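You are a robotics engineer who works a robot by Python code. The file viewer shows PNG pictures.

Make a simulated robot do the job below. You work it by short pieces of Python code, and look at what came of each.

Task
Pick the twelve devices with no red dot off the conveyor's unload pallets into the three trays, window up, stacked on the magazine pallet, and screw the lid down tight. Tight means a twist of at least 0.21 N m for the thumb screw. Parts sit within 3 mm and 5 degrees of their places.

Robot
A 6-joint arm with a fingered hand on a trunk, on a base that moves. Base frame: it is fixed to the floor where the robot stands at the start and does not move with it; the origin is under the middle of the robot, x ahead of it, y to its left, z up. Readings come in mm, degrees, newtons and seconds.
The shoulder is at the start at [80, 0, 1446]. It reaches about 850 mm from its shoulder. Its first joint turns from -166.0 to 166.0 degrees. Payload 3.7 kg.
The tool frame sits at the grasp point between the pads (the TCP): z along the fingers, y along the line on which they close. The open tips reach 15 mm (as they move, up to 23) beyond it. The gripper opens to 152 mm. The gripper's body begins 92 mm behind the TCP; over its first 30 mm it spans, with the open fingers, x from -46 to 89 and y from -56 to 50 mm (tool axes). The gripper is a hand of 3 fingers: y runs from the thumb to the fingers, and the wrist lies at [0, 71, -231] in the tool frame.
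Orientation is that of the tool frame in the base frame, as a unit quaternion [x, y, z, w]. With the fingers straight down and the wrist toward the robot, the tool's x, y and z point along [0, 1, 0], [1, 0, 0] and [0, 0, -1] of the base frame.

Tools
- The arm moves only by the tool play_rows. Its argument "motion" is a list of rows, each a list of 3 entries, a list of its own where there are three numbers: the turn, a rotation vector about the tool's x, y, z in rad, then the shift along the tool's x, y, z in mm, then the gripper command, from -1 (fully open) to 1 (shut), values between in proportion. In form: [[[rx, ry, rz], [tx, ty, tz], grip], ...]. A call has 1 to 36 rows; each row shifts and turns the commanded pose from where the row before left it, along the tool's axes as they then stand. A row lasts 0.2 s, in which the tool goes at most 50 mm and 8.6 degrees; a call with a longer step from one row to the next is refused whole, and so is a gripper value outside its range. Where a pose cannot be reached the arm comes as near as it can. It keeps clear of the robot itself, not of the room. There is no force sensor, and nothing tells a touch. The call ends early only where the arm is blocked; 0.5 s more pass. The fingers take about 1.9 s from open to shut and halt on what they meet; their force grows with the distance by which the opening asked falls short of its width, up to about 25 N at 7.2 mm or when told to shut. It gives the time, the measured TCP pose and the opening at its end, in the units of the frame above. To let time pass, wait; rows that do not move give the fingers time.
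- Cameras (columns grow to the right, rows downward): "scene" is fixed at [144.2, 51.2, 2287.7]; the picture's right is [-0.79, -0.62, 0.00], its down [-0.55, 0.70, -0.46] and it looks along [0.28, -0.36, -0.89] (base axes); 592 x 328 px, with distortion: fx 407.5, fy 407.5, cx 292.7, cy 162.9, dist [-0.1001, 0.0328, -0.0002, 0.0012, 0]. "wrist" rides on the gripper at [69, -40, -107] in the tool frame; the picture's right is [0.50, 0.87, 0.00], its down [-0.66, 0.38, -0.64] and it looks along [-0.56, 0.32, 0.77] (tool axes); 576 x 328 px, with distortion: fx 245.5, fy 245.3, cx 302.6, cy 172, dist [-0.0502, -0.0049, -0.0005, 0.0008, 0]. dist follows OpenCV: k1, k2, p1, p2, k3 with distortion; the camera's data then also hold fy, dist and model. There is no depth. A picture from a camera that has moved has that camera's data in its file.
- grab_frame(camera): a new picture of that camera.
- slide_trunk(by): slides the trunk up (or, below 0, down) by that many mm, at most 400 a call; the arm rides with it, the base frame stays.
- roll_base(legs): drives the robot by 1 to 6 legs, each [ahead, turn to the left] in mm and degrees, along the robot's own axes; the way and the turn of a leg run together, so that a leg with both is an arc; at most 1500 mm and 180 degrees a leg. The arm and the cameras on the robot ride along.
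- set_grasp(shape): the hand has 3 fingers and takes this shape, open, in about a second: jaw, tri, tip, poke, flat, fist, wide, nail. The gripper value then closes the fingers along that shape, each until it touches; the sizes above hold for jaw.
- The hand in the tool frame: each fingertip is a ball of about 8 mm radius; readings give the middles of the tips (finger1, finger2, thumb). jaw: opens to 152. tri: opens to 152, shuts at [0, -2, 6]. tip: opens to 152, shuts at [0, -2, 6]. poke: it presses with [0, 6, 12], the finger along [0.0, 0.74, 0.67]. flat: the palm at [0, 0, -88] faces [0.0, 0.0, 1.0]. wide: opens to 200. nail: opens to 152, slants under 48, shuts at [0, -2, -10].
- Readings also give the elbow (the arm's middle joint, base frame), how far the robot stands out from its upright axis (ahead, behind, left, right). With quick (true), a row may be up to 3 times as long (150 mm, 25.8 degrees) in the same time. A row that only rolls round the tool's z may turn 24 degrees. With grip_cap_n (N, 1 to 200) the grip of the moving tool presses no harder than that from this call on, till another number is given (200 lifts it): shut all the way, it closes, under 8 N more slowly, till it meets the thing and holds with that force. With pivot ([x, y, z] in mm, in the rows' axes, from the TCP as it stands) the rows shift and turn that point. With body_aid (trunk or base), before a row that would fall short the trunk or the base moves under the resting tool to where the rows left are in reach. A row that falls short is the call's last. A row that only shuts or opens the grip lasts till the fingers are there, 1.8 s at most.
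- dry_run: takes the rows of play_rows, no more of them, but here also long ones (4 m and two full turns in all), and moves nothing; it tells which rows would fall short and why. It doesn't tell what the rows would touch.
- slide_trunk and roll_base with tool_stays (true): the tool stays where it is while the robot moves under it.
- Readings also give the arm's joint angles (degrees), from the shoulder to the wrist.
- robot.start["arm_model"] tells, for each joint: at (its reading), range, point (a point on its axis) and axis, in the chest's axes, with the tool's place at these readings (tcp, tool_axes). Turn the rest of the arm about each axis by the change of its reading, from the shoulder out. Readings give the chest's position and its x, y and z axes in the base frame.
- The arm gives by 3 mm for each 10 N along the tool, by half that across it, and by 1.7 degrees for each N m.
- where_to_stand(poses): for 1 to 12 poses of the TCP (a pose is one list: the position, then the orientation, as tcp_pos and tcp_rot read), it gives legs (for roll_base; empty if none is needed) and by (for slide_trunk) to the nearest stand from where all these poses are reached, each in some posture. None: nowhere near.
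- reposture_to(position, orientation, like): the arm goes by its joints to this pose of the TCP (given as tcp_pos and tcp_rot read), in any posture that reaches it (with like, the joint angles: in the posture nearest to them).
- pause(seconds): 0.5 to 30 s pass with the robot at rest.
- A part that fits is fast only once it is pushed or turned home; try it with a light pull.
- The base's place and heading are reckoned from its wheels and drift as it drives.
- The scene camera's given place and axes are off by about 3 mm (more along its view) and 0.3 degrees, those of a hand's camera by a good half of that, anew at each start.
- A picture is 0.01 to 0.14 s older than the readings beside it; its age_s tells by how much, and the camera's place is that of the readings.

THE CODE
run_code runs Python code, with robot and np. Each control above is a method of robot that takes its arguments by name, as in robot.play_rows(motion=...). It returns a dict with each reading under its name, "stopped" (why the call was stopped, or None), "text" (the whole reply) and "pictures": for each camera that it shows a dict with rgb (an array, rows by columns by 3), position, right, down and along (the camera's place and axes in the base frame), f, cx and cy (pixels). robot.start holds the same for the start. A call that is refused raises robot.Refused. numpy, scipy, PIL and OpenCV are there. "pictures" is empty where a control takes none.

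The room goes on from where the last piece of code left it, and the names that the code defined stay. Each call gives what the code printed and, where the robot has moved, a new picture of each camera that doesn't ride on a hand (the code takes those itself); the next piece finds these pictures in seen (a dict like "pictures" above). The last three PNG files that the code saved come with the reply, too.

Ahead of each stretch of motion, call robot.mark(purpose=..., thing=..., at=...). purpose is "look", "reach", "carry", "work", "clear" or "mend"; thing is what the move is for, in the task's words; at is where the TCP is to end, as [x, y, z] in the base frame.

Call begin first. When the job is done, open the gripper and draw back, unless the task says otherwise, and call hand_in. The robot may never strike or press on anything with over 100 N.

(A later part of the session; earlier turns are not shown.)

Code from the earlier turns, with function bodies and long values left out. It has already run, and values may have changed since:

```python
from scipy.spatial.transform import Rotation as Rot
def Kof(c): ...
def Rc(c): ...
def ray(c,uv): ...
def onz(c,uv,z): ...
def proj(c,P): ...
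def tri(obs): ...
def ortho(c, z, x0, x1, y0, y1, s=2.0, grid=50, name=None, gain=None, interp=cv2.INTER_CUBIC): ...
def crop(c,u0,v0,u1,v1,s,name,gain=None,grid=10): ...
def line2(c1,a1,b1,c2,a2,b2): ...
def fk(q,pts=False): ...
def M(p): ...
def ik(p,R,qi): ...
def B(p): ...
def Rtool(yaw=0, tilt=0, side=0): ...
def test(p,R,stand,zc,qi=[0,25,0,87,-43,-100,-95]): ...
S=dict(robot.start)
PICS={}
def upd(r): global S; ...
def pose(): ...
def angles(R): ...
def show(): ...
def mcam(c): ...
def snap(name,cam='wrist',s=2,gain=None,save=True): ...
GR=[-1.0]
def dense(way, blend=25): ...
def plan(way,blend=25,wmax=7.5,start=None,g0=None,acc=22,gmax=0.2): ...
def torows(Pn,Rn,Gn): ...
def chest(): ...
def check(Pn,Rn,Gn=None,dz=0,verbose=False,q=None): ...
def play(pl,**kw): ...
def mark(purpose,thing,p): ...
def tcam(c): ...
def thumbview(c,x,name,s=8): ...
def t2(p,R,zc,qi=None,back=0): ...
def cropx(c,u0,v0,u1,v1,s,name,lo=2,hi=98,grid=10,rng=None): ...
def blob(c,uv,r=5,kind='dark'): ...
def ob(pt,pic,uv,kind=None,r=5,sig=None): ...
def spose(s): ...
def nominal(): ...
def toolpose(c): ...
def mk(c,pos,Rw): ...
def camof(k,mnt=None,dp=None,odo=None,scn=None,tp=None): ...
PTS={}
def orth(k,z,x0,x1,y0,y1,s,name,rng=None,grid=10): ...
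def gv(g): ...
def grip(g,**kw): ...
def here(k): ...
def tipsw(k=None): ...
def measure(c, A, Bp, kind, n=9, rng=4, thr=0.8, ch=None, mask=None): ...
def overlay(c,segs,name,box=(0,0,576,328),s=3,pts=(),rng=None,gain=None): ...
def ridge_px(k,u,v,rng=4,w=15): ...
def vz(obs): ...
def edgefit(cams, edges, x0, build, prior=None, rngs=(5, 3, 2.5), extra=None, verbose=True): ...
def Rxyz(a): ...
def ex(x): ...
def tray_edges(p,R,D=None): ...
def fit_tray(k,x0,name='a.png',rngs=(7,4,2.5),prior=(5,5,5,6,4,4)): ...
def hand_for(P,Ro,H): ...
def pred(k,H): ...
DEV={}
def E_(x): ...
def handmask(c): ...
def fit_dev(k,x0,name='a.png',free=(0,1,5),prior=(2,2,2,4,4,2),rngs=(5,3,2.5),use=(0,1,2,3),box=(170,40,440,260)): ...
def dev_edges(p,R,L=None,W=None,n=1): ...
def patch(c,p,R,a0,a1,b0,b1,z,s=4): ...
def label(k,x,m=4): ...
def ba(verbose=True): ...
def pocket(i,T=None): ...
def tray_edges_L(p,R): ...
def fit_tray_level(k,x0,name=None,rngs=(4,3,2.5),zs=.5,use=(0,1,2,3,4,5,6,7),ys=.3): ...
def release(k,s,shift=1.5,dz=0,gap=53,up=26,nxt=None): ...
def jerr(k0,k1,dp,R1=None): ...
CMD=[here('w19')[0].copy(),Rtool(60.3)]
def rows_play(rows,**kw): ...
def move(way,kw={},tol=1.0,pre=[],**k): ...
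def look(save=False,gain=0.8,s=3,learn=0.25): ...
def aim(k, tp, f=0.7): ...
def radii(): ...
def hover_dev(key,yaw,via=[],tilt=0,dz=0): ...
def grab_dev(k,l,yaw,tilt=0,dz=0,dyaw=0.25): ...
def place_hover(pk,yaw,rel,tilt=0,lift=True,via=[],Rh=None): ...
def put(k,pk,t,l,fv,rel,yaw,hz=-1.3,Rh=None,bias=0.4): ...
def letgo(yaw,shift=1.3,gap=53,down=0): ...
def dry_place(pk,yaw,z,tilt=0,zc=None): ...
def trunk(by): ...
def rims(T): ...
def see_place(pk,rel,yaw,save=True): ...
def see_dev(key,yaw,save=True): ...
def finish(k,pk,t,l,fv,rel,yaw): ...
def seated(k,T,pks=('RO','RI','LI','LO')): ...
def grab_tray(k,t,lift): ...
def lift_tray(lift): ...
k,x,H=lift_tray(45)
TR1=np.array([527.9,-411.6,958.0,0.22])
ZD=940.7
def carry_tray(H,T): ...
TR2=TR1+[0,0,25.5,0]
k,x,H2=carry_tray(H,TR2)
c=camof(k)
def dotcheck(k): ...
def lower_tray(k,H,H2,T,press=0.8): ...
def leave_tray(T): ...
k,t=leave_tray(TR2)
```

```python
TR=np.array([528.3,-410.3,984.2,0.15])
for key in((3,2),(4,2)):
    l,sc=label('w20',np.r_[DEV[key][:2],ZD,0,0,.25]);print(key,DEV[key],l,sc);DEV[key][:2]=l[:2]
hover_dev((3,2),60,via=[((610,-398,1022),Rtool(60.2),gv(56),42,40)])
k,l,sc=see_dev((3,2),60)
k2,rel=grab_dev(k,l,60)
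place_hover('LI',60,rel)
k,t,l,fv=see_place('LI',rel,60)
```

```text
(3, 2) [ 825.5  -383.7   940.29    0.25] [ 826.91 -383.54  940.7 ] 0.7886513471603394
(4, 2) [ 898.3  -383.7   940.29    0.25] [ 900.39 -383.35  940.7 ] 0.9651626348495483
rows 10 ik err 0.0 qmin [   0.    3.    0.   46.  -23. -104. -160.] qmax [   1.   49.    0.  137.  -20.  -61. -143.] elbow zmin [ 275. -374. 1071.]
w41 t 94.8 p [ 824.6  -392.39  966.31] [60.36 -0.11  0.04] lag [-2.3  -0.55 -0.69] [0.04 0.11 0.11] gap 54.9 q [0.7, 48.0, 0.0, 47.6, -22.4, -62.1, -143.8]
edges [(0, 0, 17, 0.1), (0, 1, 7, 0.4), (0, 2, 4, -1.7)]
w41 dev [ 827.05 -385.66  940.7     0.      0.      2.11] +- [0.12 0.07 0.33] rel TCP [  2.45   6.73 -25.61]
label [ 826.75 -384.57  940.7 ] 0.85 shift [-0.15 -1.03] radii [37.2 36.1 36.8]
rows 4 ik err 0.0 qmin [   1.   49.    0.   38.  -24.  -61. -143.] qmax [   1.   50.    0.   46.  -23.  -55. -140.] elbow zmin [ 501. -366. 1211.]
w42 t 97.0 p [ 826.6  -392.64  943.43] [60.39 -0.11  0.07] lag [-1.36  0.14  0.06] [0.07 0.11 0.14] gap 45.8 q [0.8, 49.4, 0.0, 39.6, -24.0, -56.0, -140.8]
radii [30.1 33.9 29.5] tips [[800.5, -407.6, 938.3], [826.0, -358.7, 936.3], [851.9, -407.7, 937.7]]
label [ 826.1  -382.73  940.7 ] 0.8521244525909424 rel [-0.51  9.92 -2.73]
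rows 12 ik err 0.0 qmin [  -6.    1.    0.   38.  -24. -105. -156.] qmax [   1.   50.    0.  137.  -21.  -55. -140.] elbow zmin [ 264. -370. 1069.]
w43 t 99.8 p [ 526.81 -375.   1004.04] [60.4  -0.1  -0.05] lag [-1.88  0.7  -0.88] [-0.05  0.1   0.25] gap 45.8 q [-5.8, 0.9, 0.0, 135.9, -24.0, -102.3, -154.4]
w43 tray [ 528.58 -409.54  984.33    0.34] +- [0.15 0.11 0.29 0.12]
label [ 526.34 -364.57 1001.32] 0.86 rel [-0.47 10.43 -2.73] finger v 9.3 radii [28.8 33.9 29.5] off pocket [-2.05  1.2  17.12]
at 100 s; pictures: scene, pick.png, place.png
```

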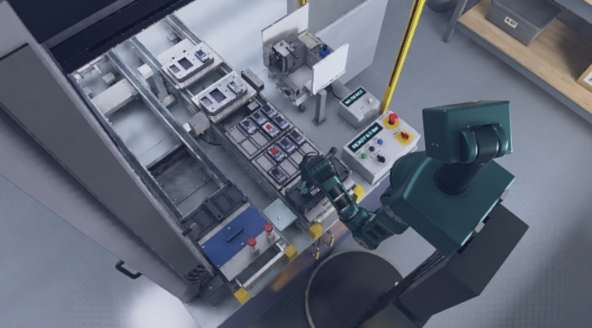

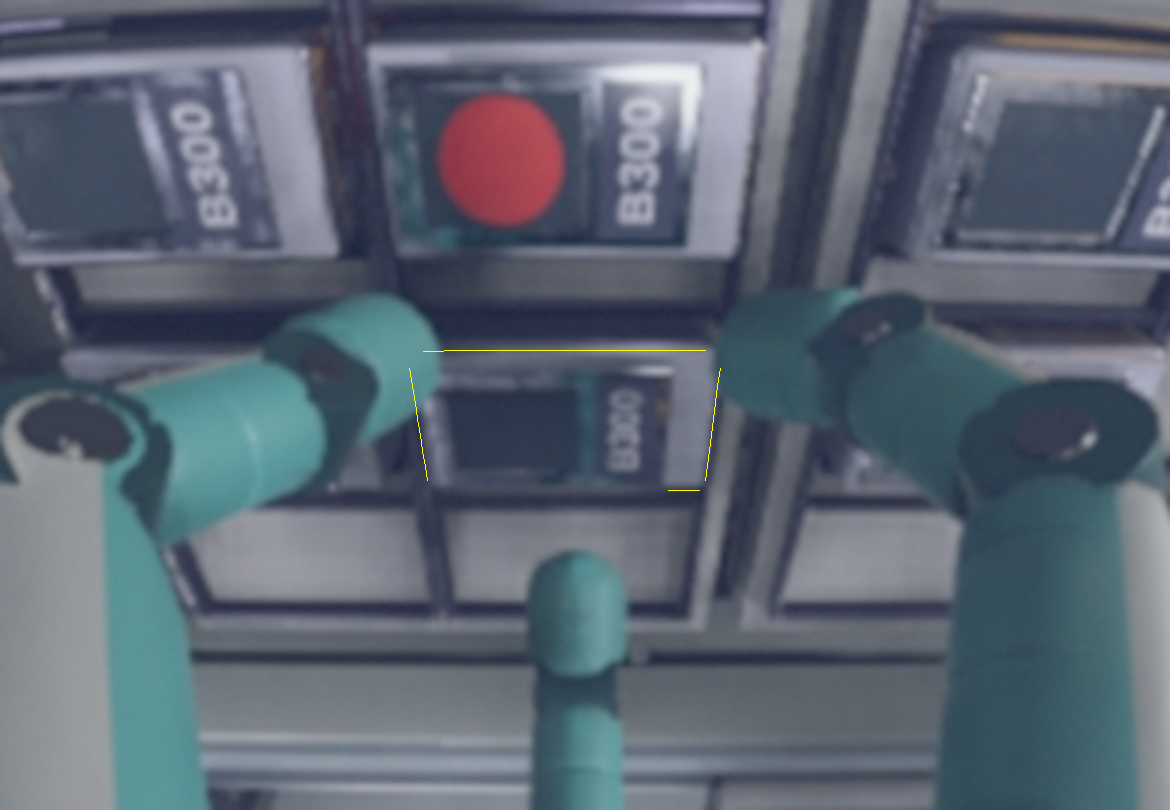

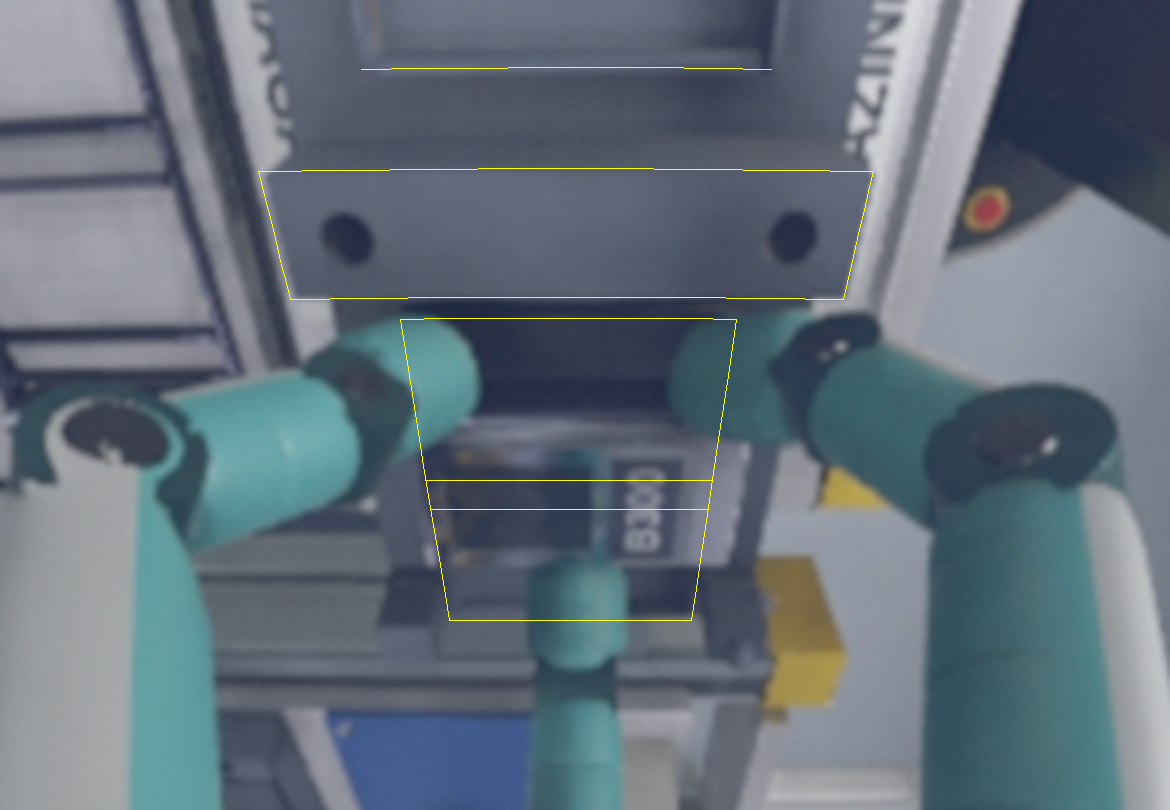

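```python
via=finish(k,'LI',t,l,fv,rel,60)
move(via[:1]+[(via[1][0],via[1][1],GR[0],22)])
k=look();x0=np.r_[pocket('LI')+[0,0,-5.2],0,0,0];l,sc=label(k,x0);print('LI label off',l-x0[:3],sc)
crop(PICS['s0'],250,0,360,130,11,'a.png',gain=.8)
crop(PICS['w2'],0,80,270,328,5,'b.png',gain=.8)
crop(PICS['w26'],0,100,130,328,6,'c.png',gain=.8)
```

```text
rows 4 ik err 0.0 qmin [  -6.   -1.    0.  132.  -24. -102. -154.] qmax [  -6.    1.    0.  135.  -24.  -98. -152.] elbow zmin [ 252. -372. 1068.]
w44 t 100.9 p [ 529.37 -374.48  986.77] [60.4  -0.03 -0.08] lag [-0.48  0.44  1.58] [-0.07  0.    0.19] gap 46.4 q [-5.9, -0.6, 0.0, 132.9, -23.7, -98.1, -152.5]
w44 tray [ 527.79 -409.71  983.97    0.31] +- [0.1  0.09 0.2  0.09]
label [ 528.96 -363.92  984.04] 0.84 rel [-0.41 10.56 -2.73] finger v 8.9 radii [28.8 33.1 29.5] off pocket [ 1.13  1.96 -0.16]
rows 3 ik err 0.0 qmin [  -6.   -1.    0.  132.  -25. -105. -155.] qmax [  -6.    3.    0.  136.  -24.  -97. -152.] elbow zmin [ 251. -372. 1068.]
w45 t 103.6 p [ 530.25 -372.49 1013.89] [60.44  0.03 -0.06] lag [ 0.52  0.02 -1.35] [-0.03 -0.05  0.18] gap 53.6 q [-6.4, 2.8, 0.0, 136.4, -24.6, -104.7, -155.0]
LI label off [-2.09  4.09  0.  ] 0.8279810547828674
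at 104 s; pictures: scene, a.png, b.png, c.png
```

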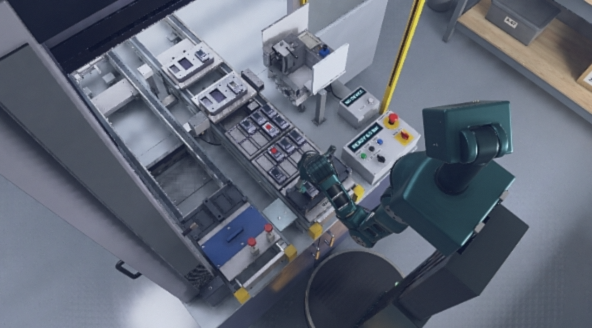

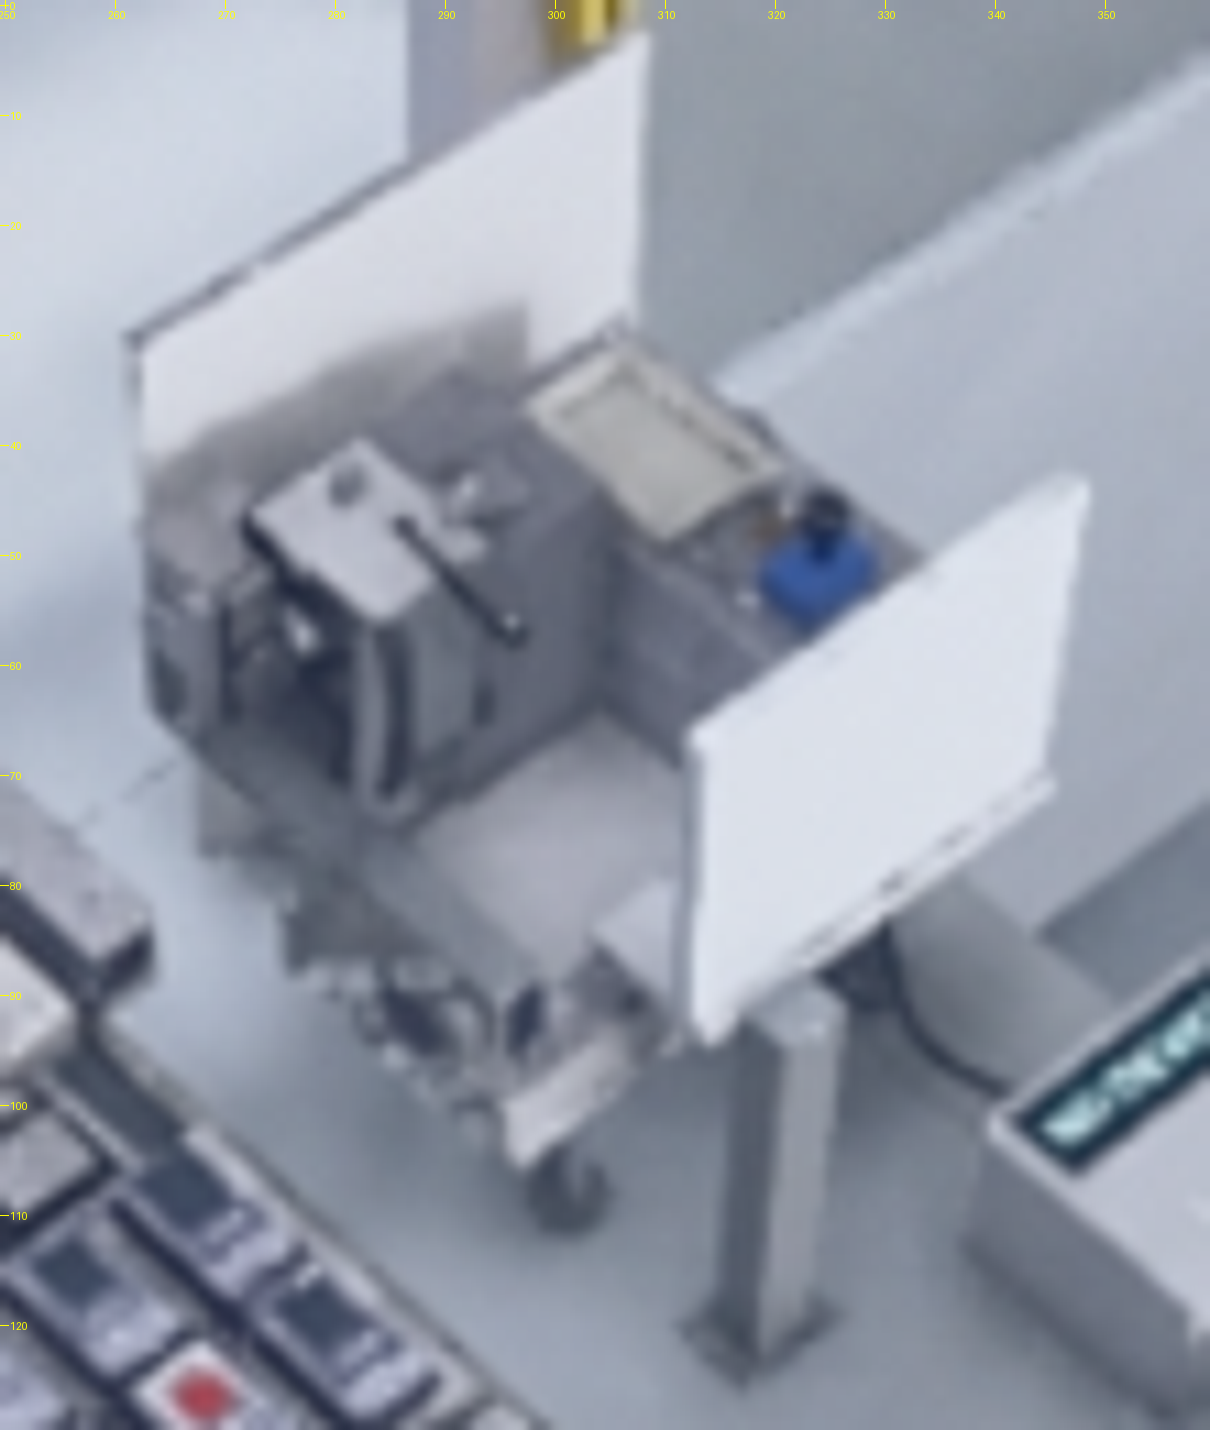

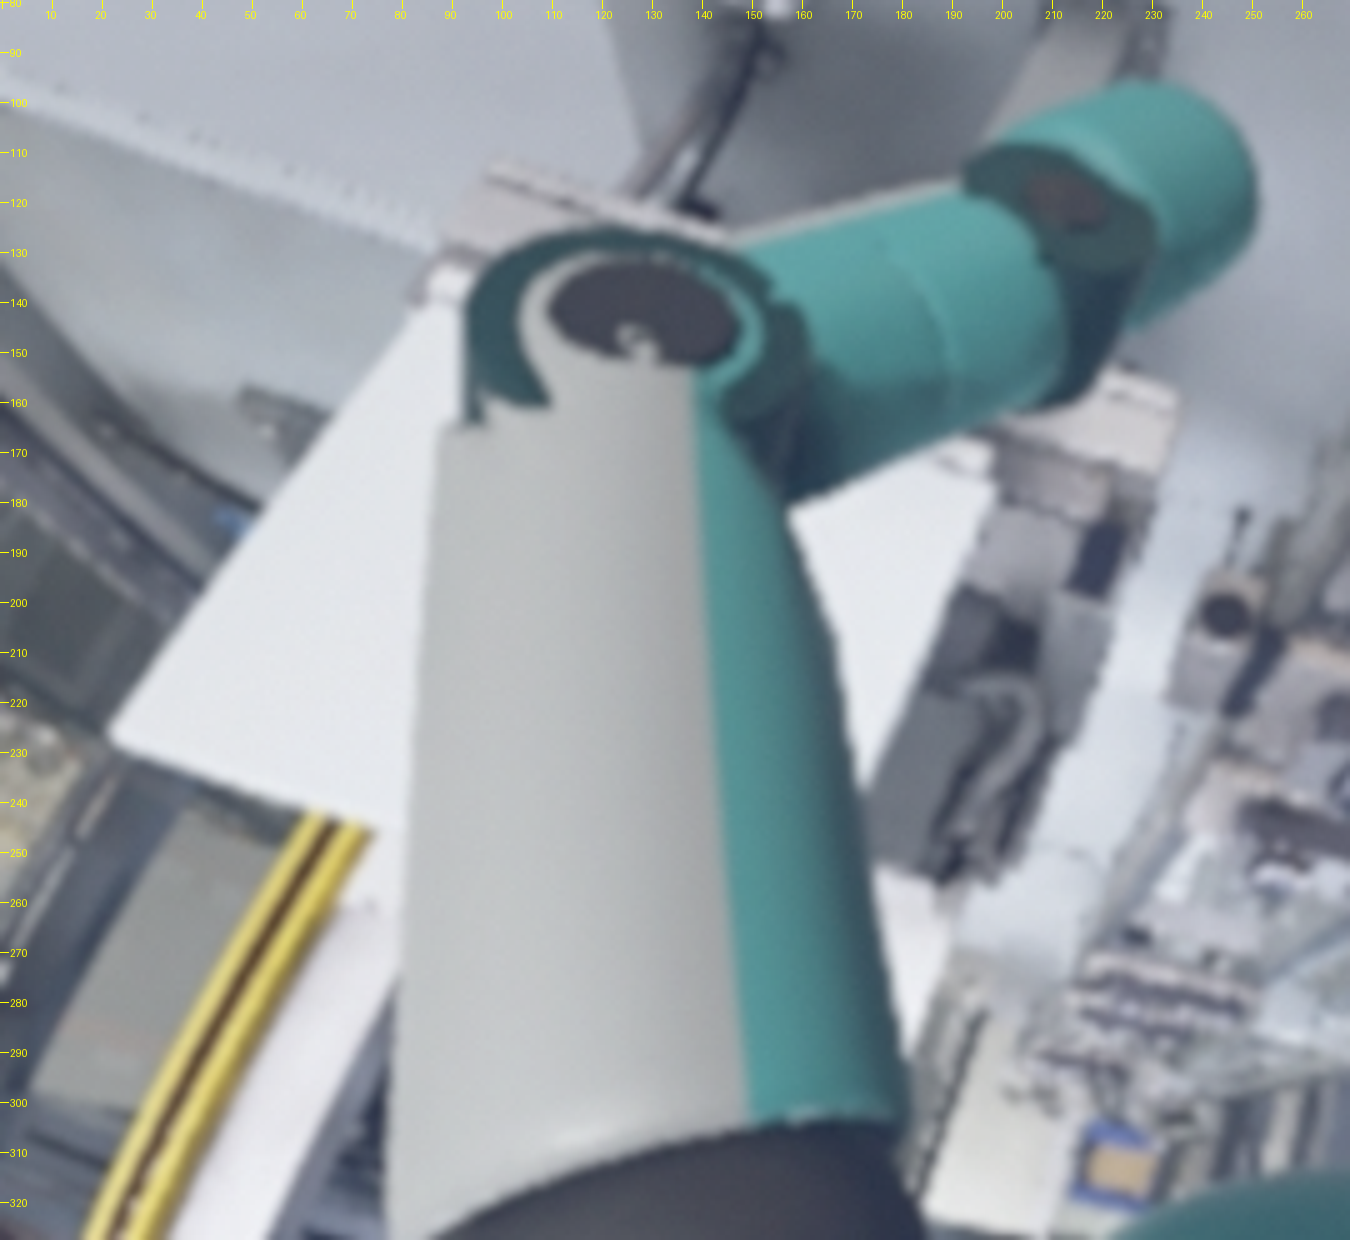

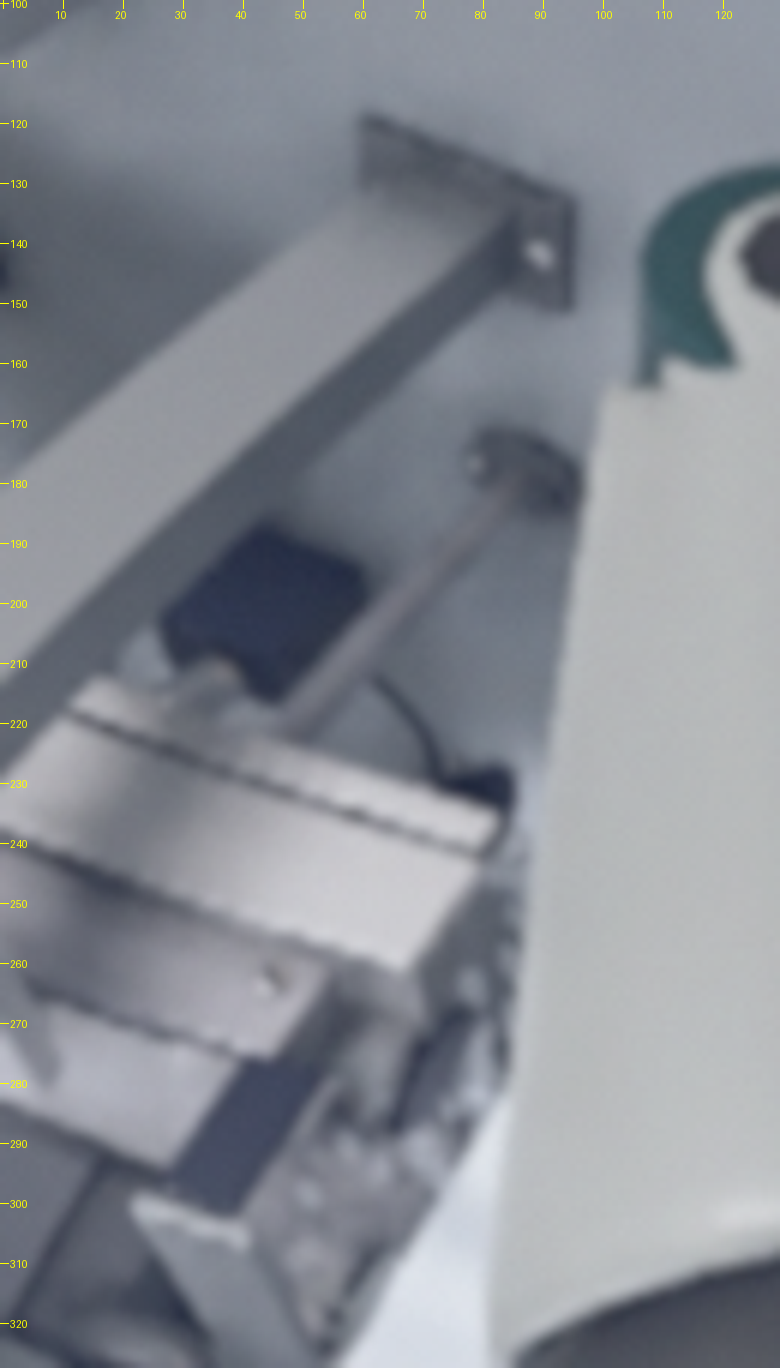

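```python
t=fit_tray_level(k,TR,None,use=(0,1,2,3,4,5))
segs=[e[:2] for e in dev_edges(pocket('LI',t)+[0,0,-5.2],Rxyz([0,0,t[3]]))]
overlay(camof(k),segs,'a.png',(200,50,410,230),7,gain=.7)
t_=fit_tray_level('w19',TR1,None,use=(0,1,2,3,4,5))
overlay(camof('w19'),[e[:2] for e in dev_edges(pocket('LI',t_)+[0,0,-5.2],Rxyz([0,0,t_[3]]))],'b.png',(200,50,410,230),7,gain=.7)
print(label(k,np.r_[pocket('LI',t)+[-1,3,-5.2],0,0,0])[0]-pocket('LI',t),label('w19',np.r_[pocket('LI',t_)+[0,0,-5.2],0,0,0])[0]-pocket('LI',t_))
```

```text
w45 tray [ 527.09 -411.97  983.71    0.96] +- [0.15 0.1  0.31 0.09]
w19 tray [ 527.38 -411.18  957.98    0.13] +- [0.09 0.09 0.21 0.09]
[-0.34  6.03 -5.2 ] [-0.47  0.03 -5.2 ]
at 104 s; pictures: a.png, b.png
```

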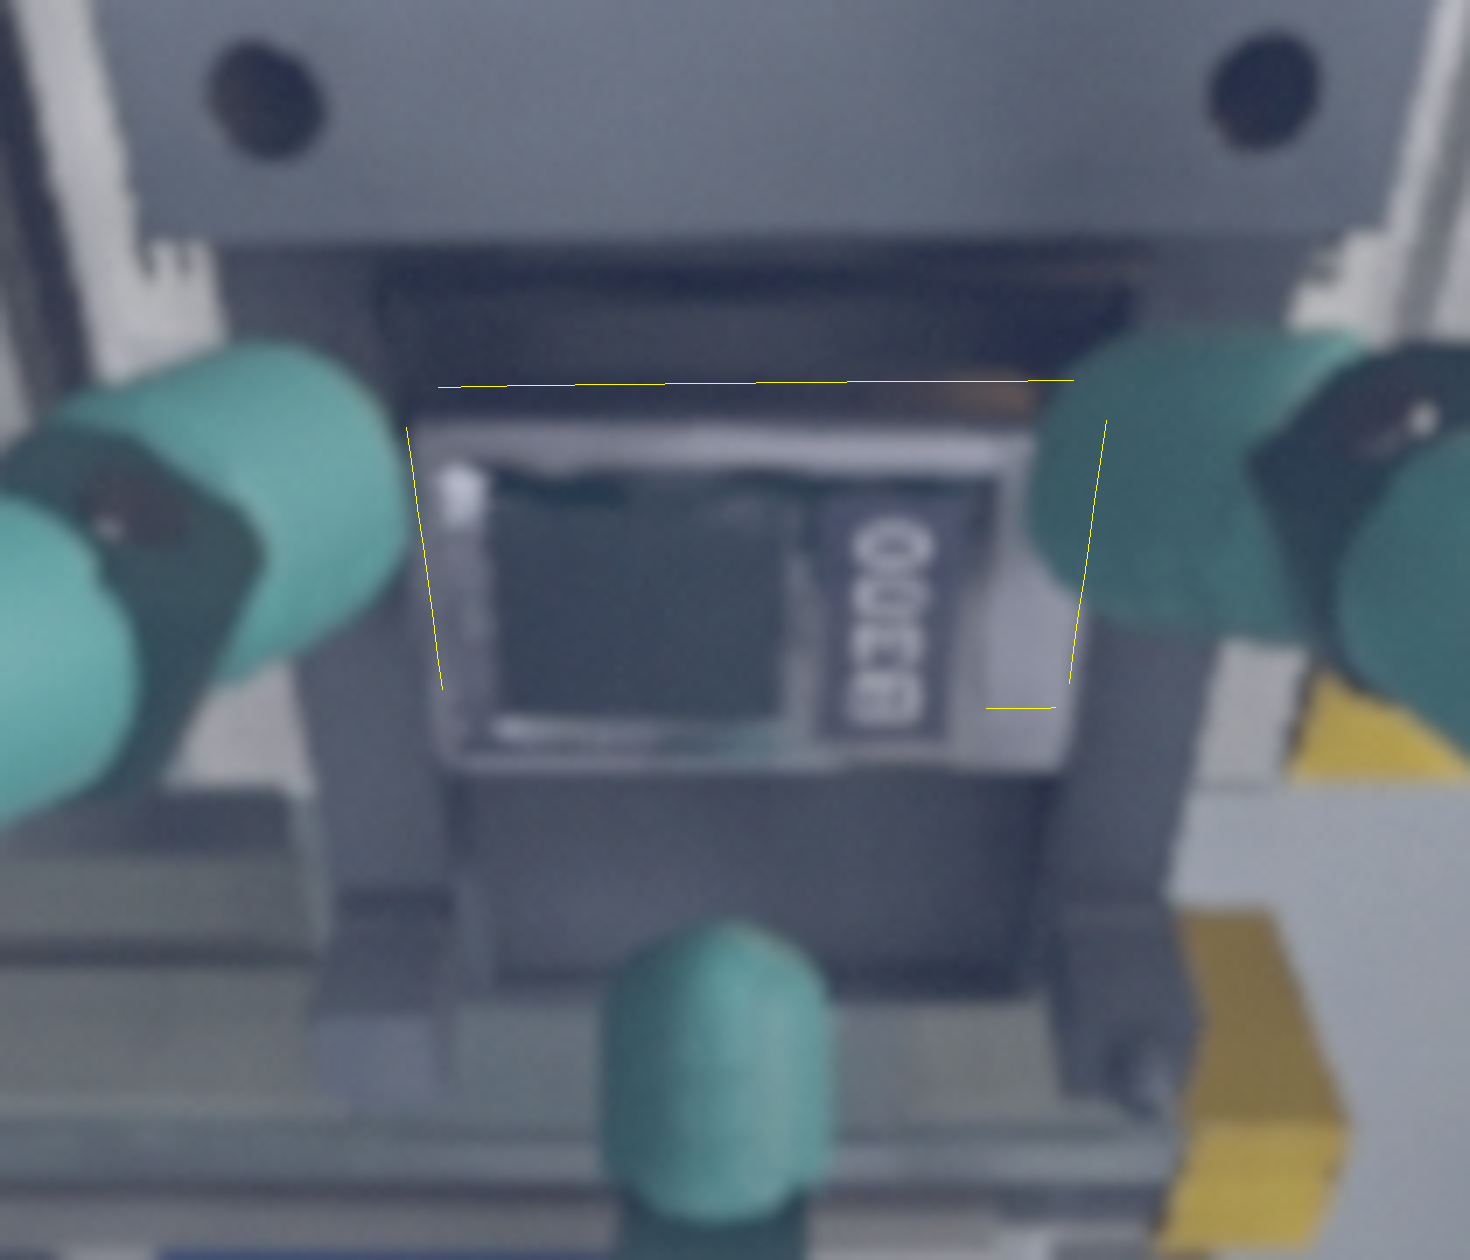

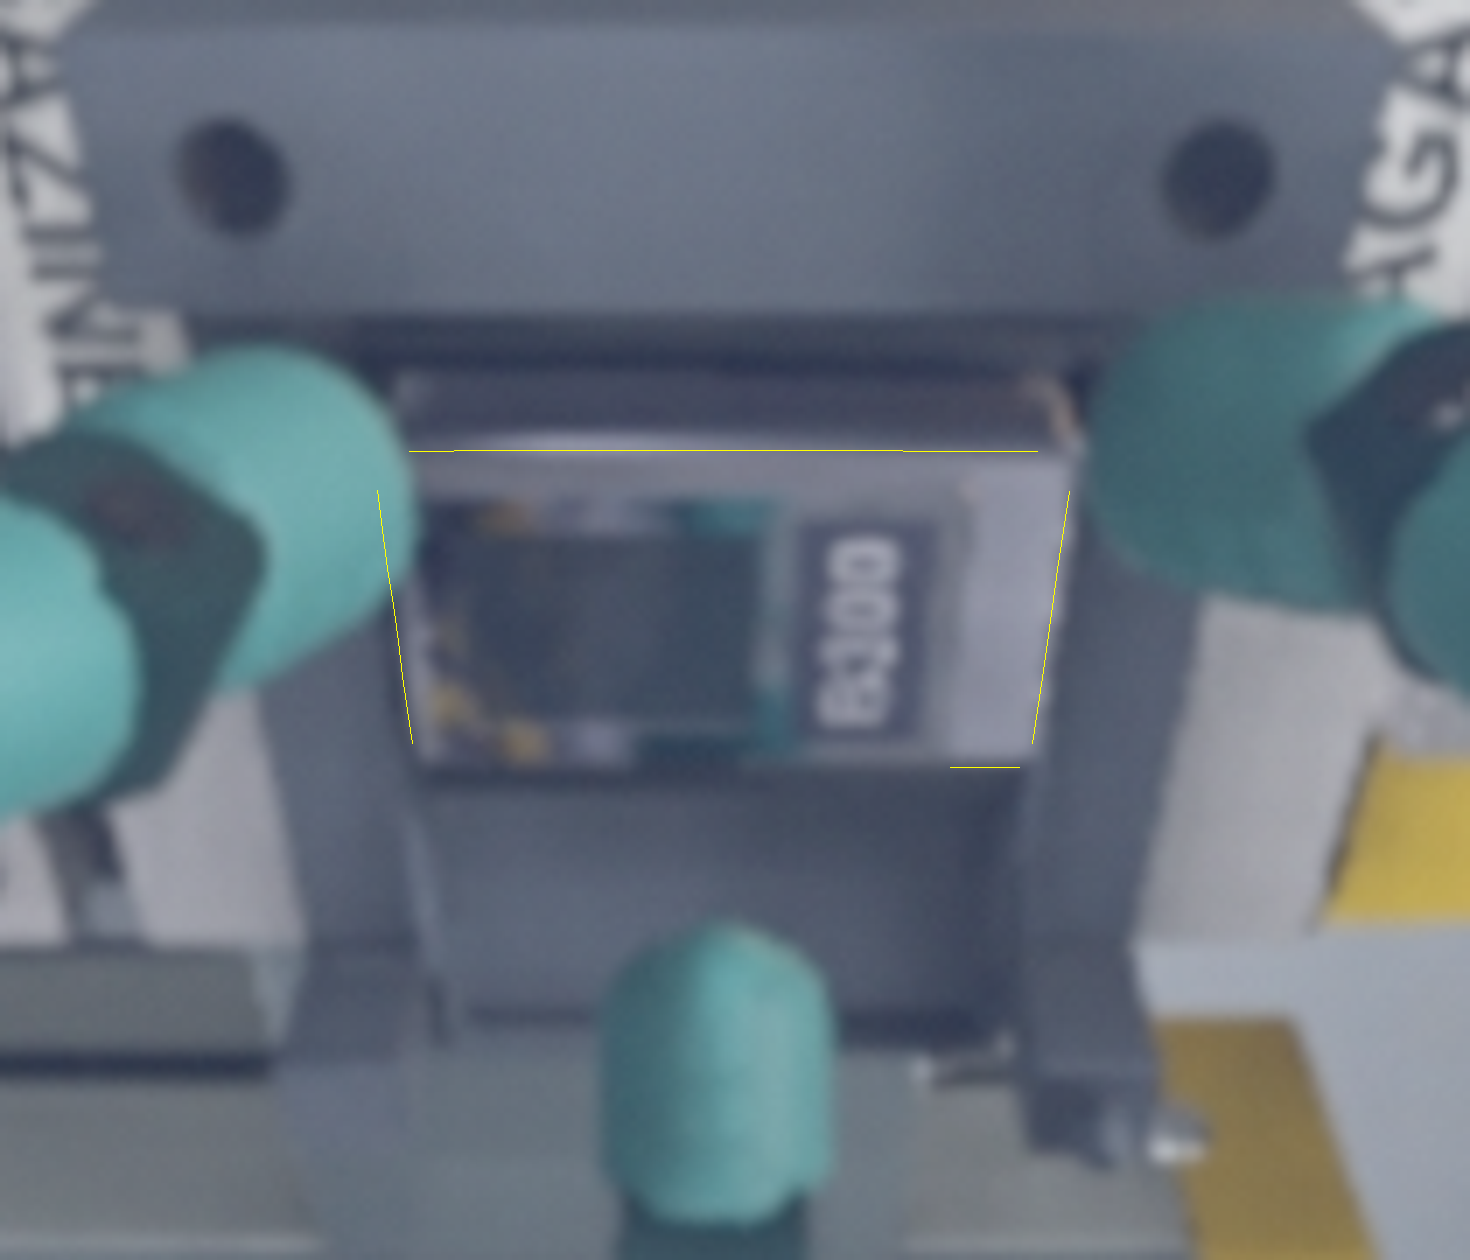

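```python
TR=np.array([527.2,-411.8,984.1,0.8]);pc=pocket('LI')
mark('mend','device on the rim of its pocket',(pc[0],pc[1]+24.5-75,984))
st=np.array([pc[0],pc[1]+36-75,984.2])
move([(st+[0,0,26],Rtool(60.6),gv(134),12,6),(st,Rtool(60.6),gv(134),9)],gmax=0.21)
k=look(save=True,gain=.7);print(radii(),tipsw(k))
```

```text
rows 8 ik err 0.0 qmin [  -6.   -2.    0.  133.  -25. -105. -159.] qmax [   2.    3.    0.  137.  -19.  -95. -155.] elbow zmin [ 246. -376. 1067.]
w46 t 106.0 p [ 525.92 -406.61  984.  ] [60.49 -0.09  0.1 ] lag [-0.67  0.2  -0.2 ] [ 0.1   0.09 -0.11] gap 133.6 q [1.7, -1.9, 0.0, 133.6, -19.1, -95.7, -157.5]
[75.5 80.4 75. ] [[ 461.01 -445.13  977.24]
 [ 525.78 -326.21  978.84]
 [ 591.28 -443.36  977.13]]
at 106 s; pictures: scene, w46.png
```

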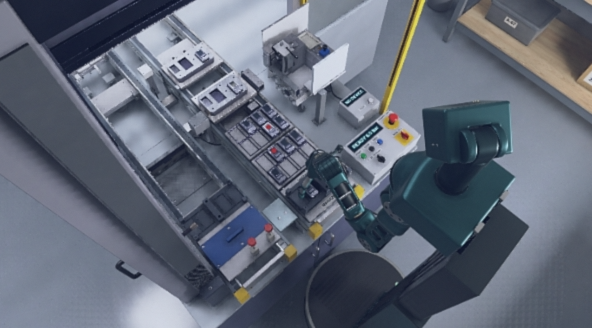

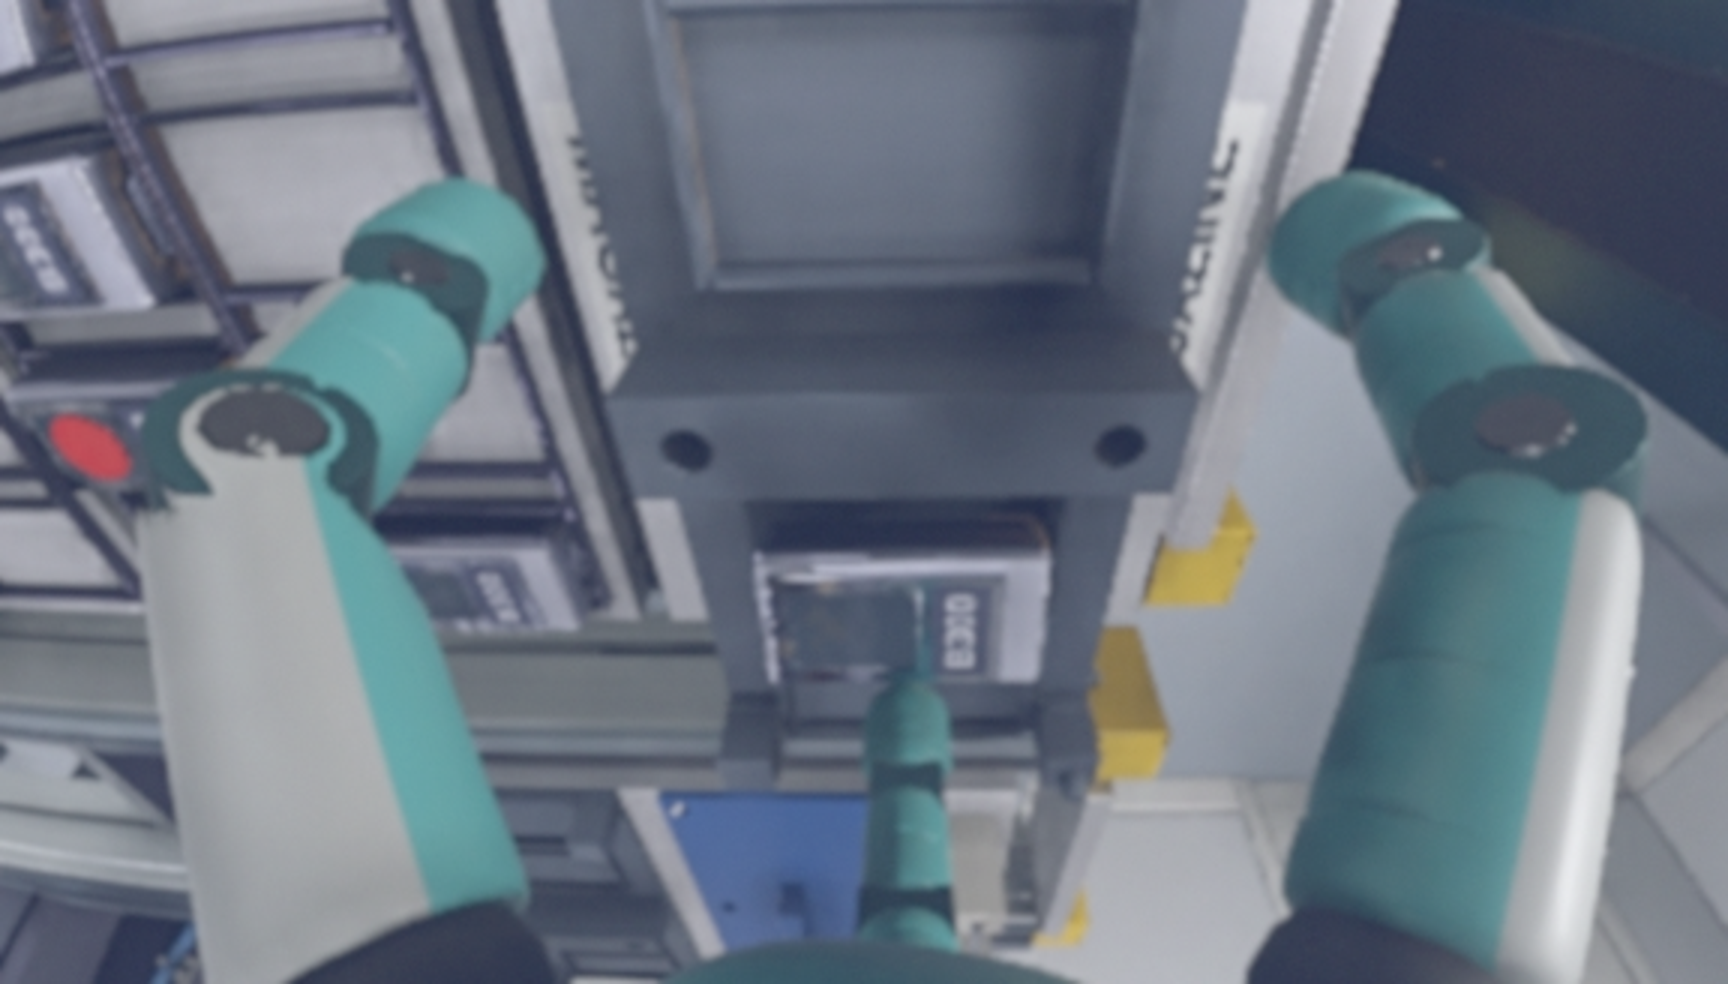

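```python
move([(CMD[0]+[0.5,-13.5,0],CMD[1],GR[0],5)])
k=look(save=False,learn=.1);print(radii(),tipsw(k)[1])
t=fit_tray_level(k,TR,None,use=(0,1,2,3,4,5))
segs=[e[:2] for e in dev_edges(pocket('LI',t)+[0,0,-5.2],Rxyz([0,0,t[3]]))]
overlay(camof(k),segs,'a.png',(200,110,410,290),7,gain=.7)
print(label(k,np.r_[pocket('LI',t)+[0,4,-5.2],0,0,0],m=6)[0]-pocket('LI',t),label('w46',np.r_[pocket('LI',t)+[0,5,-5.2],0,0,0],m=6)[0]-pocket('LI',t))
```

```text
rows 3 ik err 0.0 qmin [   2.   -2.    0.  134.  -19.  -96. -160.] qmax [   5.   -2.    0.  134.  -17.  -95. -158.] elbow zmin [ 246. -377. 1067.]
w47 t 107.2 p [ 526.82 -420.1   985.3 ] [60.52 -0.09  0.03] lag [-0.1   0.16  1.15] [ 0.01  0.06 -0.06] gap 136.6 q [4.8, -1.8, 0.0, 133.7, -17.3, -95.1, -159.8]
[75.5 76.7 75. ] [ 526.15 -343.44  979.95]
w47 tray [ 526.94 -411.    983.31    0.87] +- [0.06 0.12 0.13 0.05]
[ 0.41  0.84 -5.2 ] [-0.41 11.09 -5.2 ]
at 107 s; pictures: scene, a.png
```

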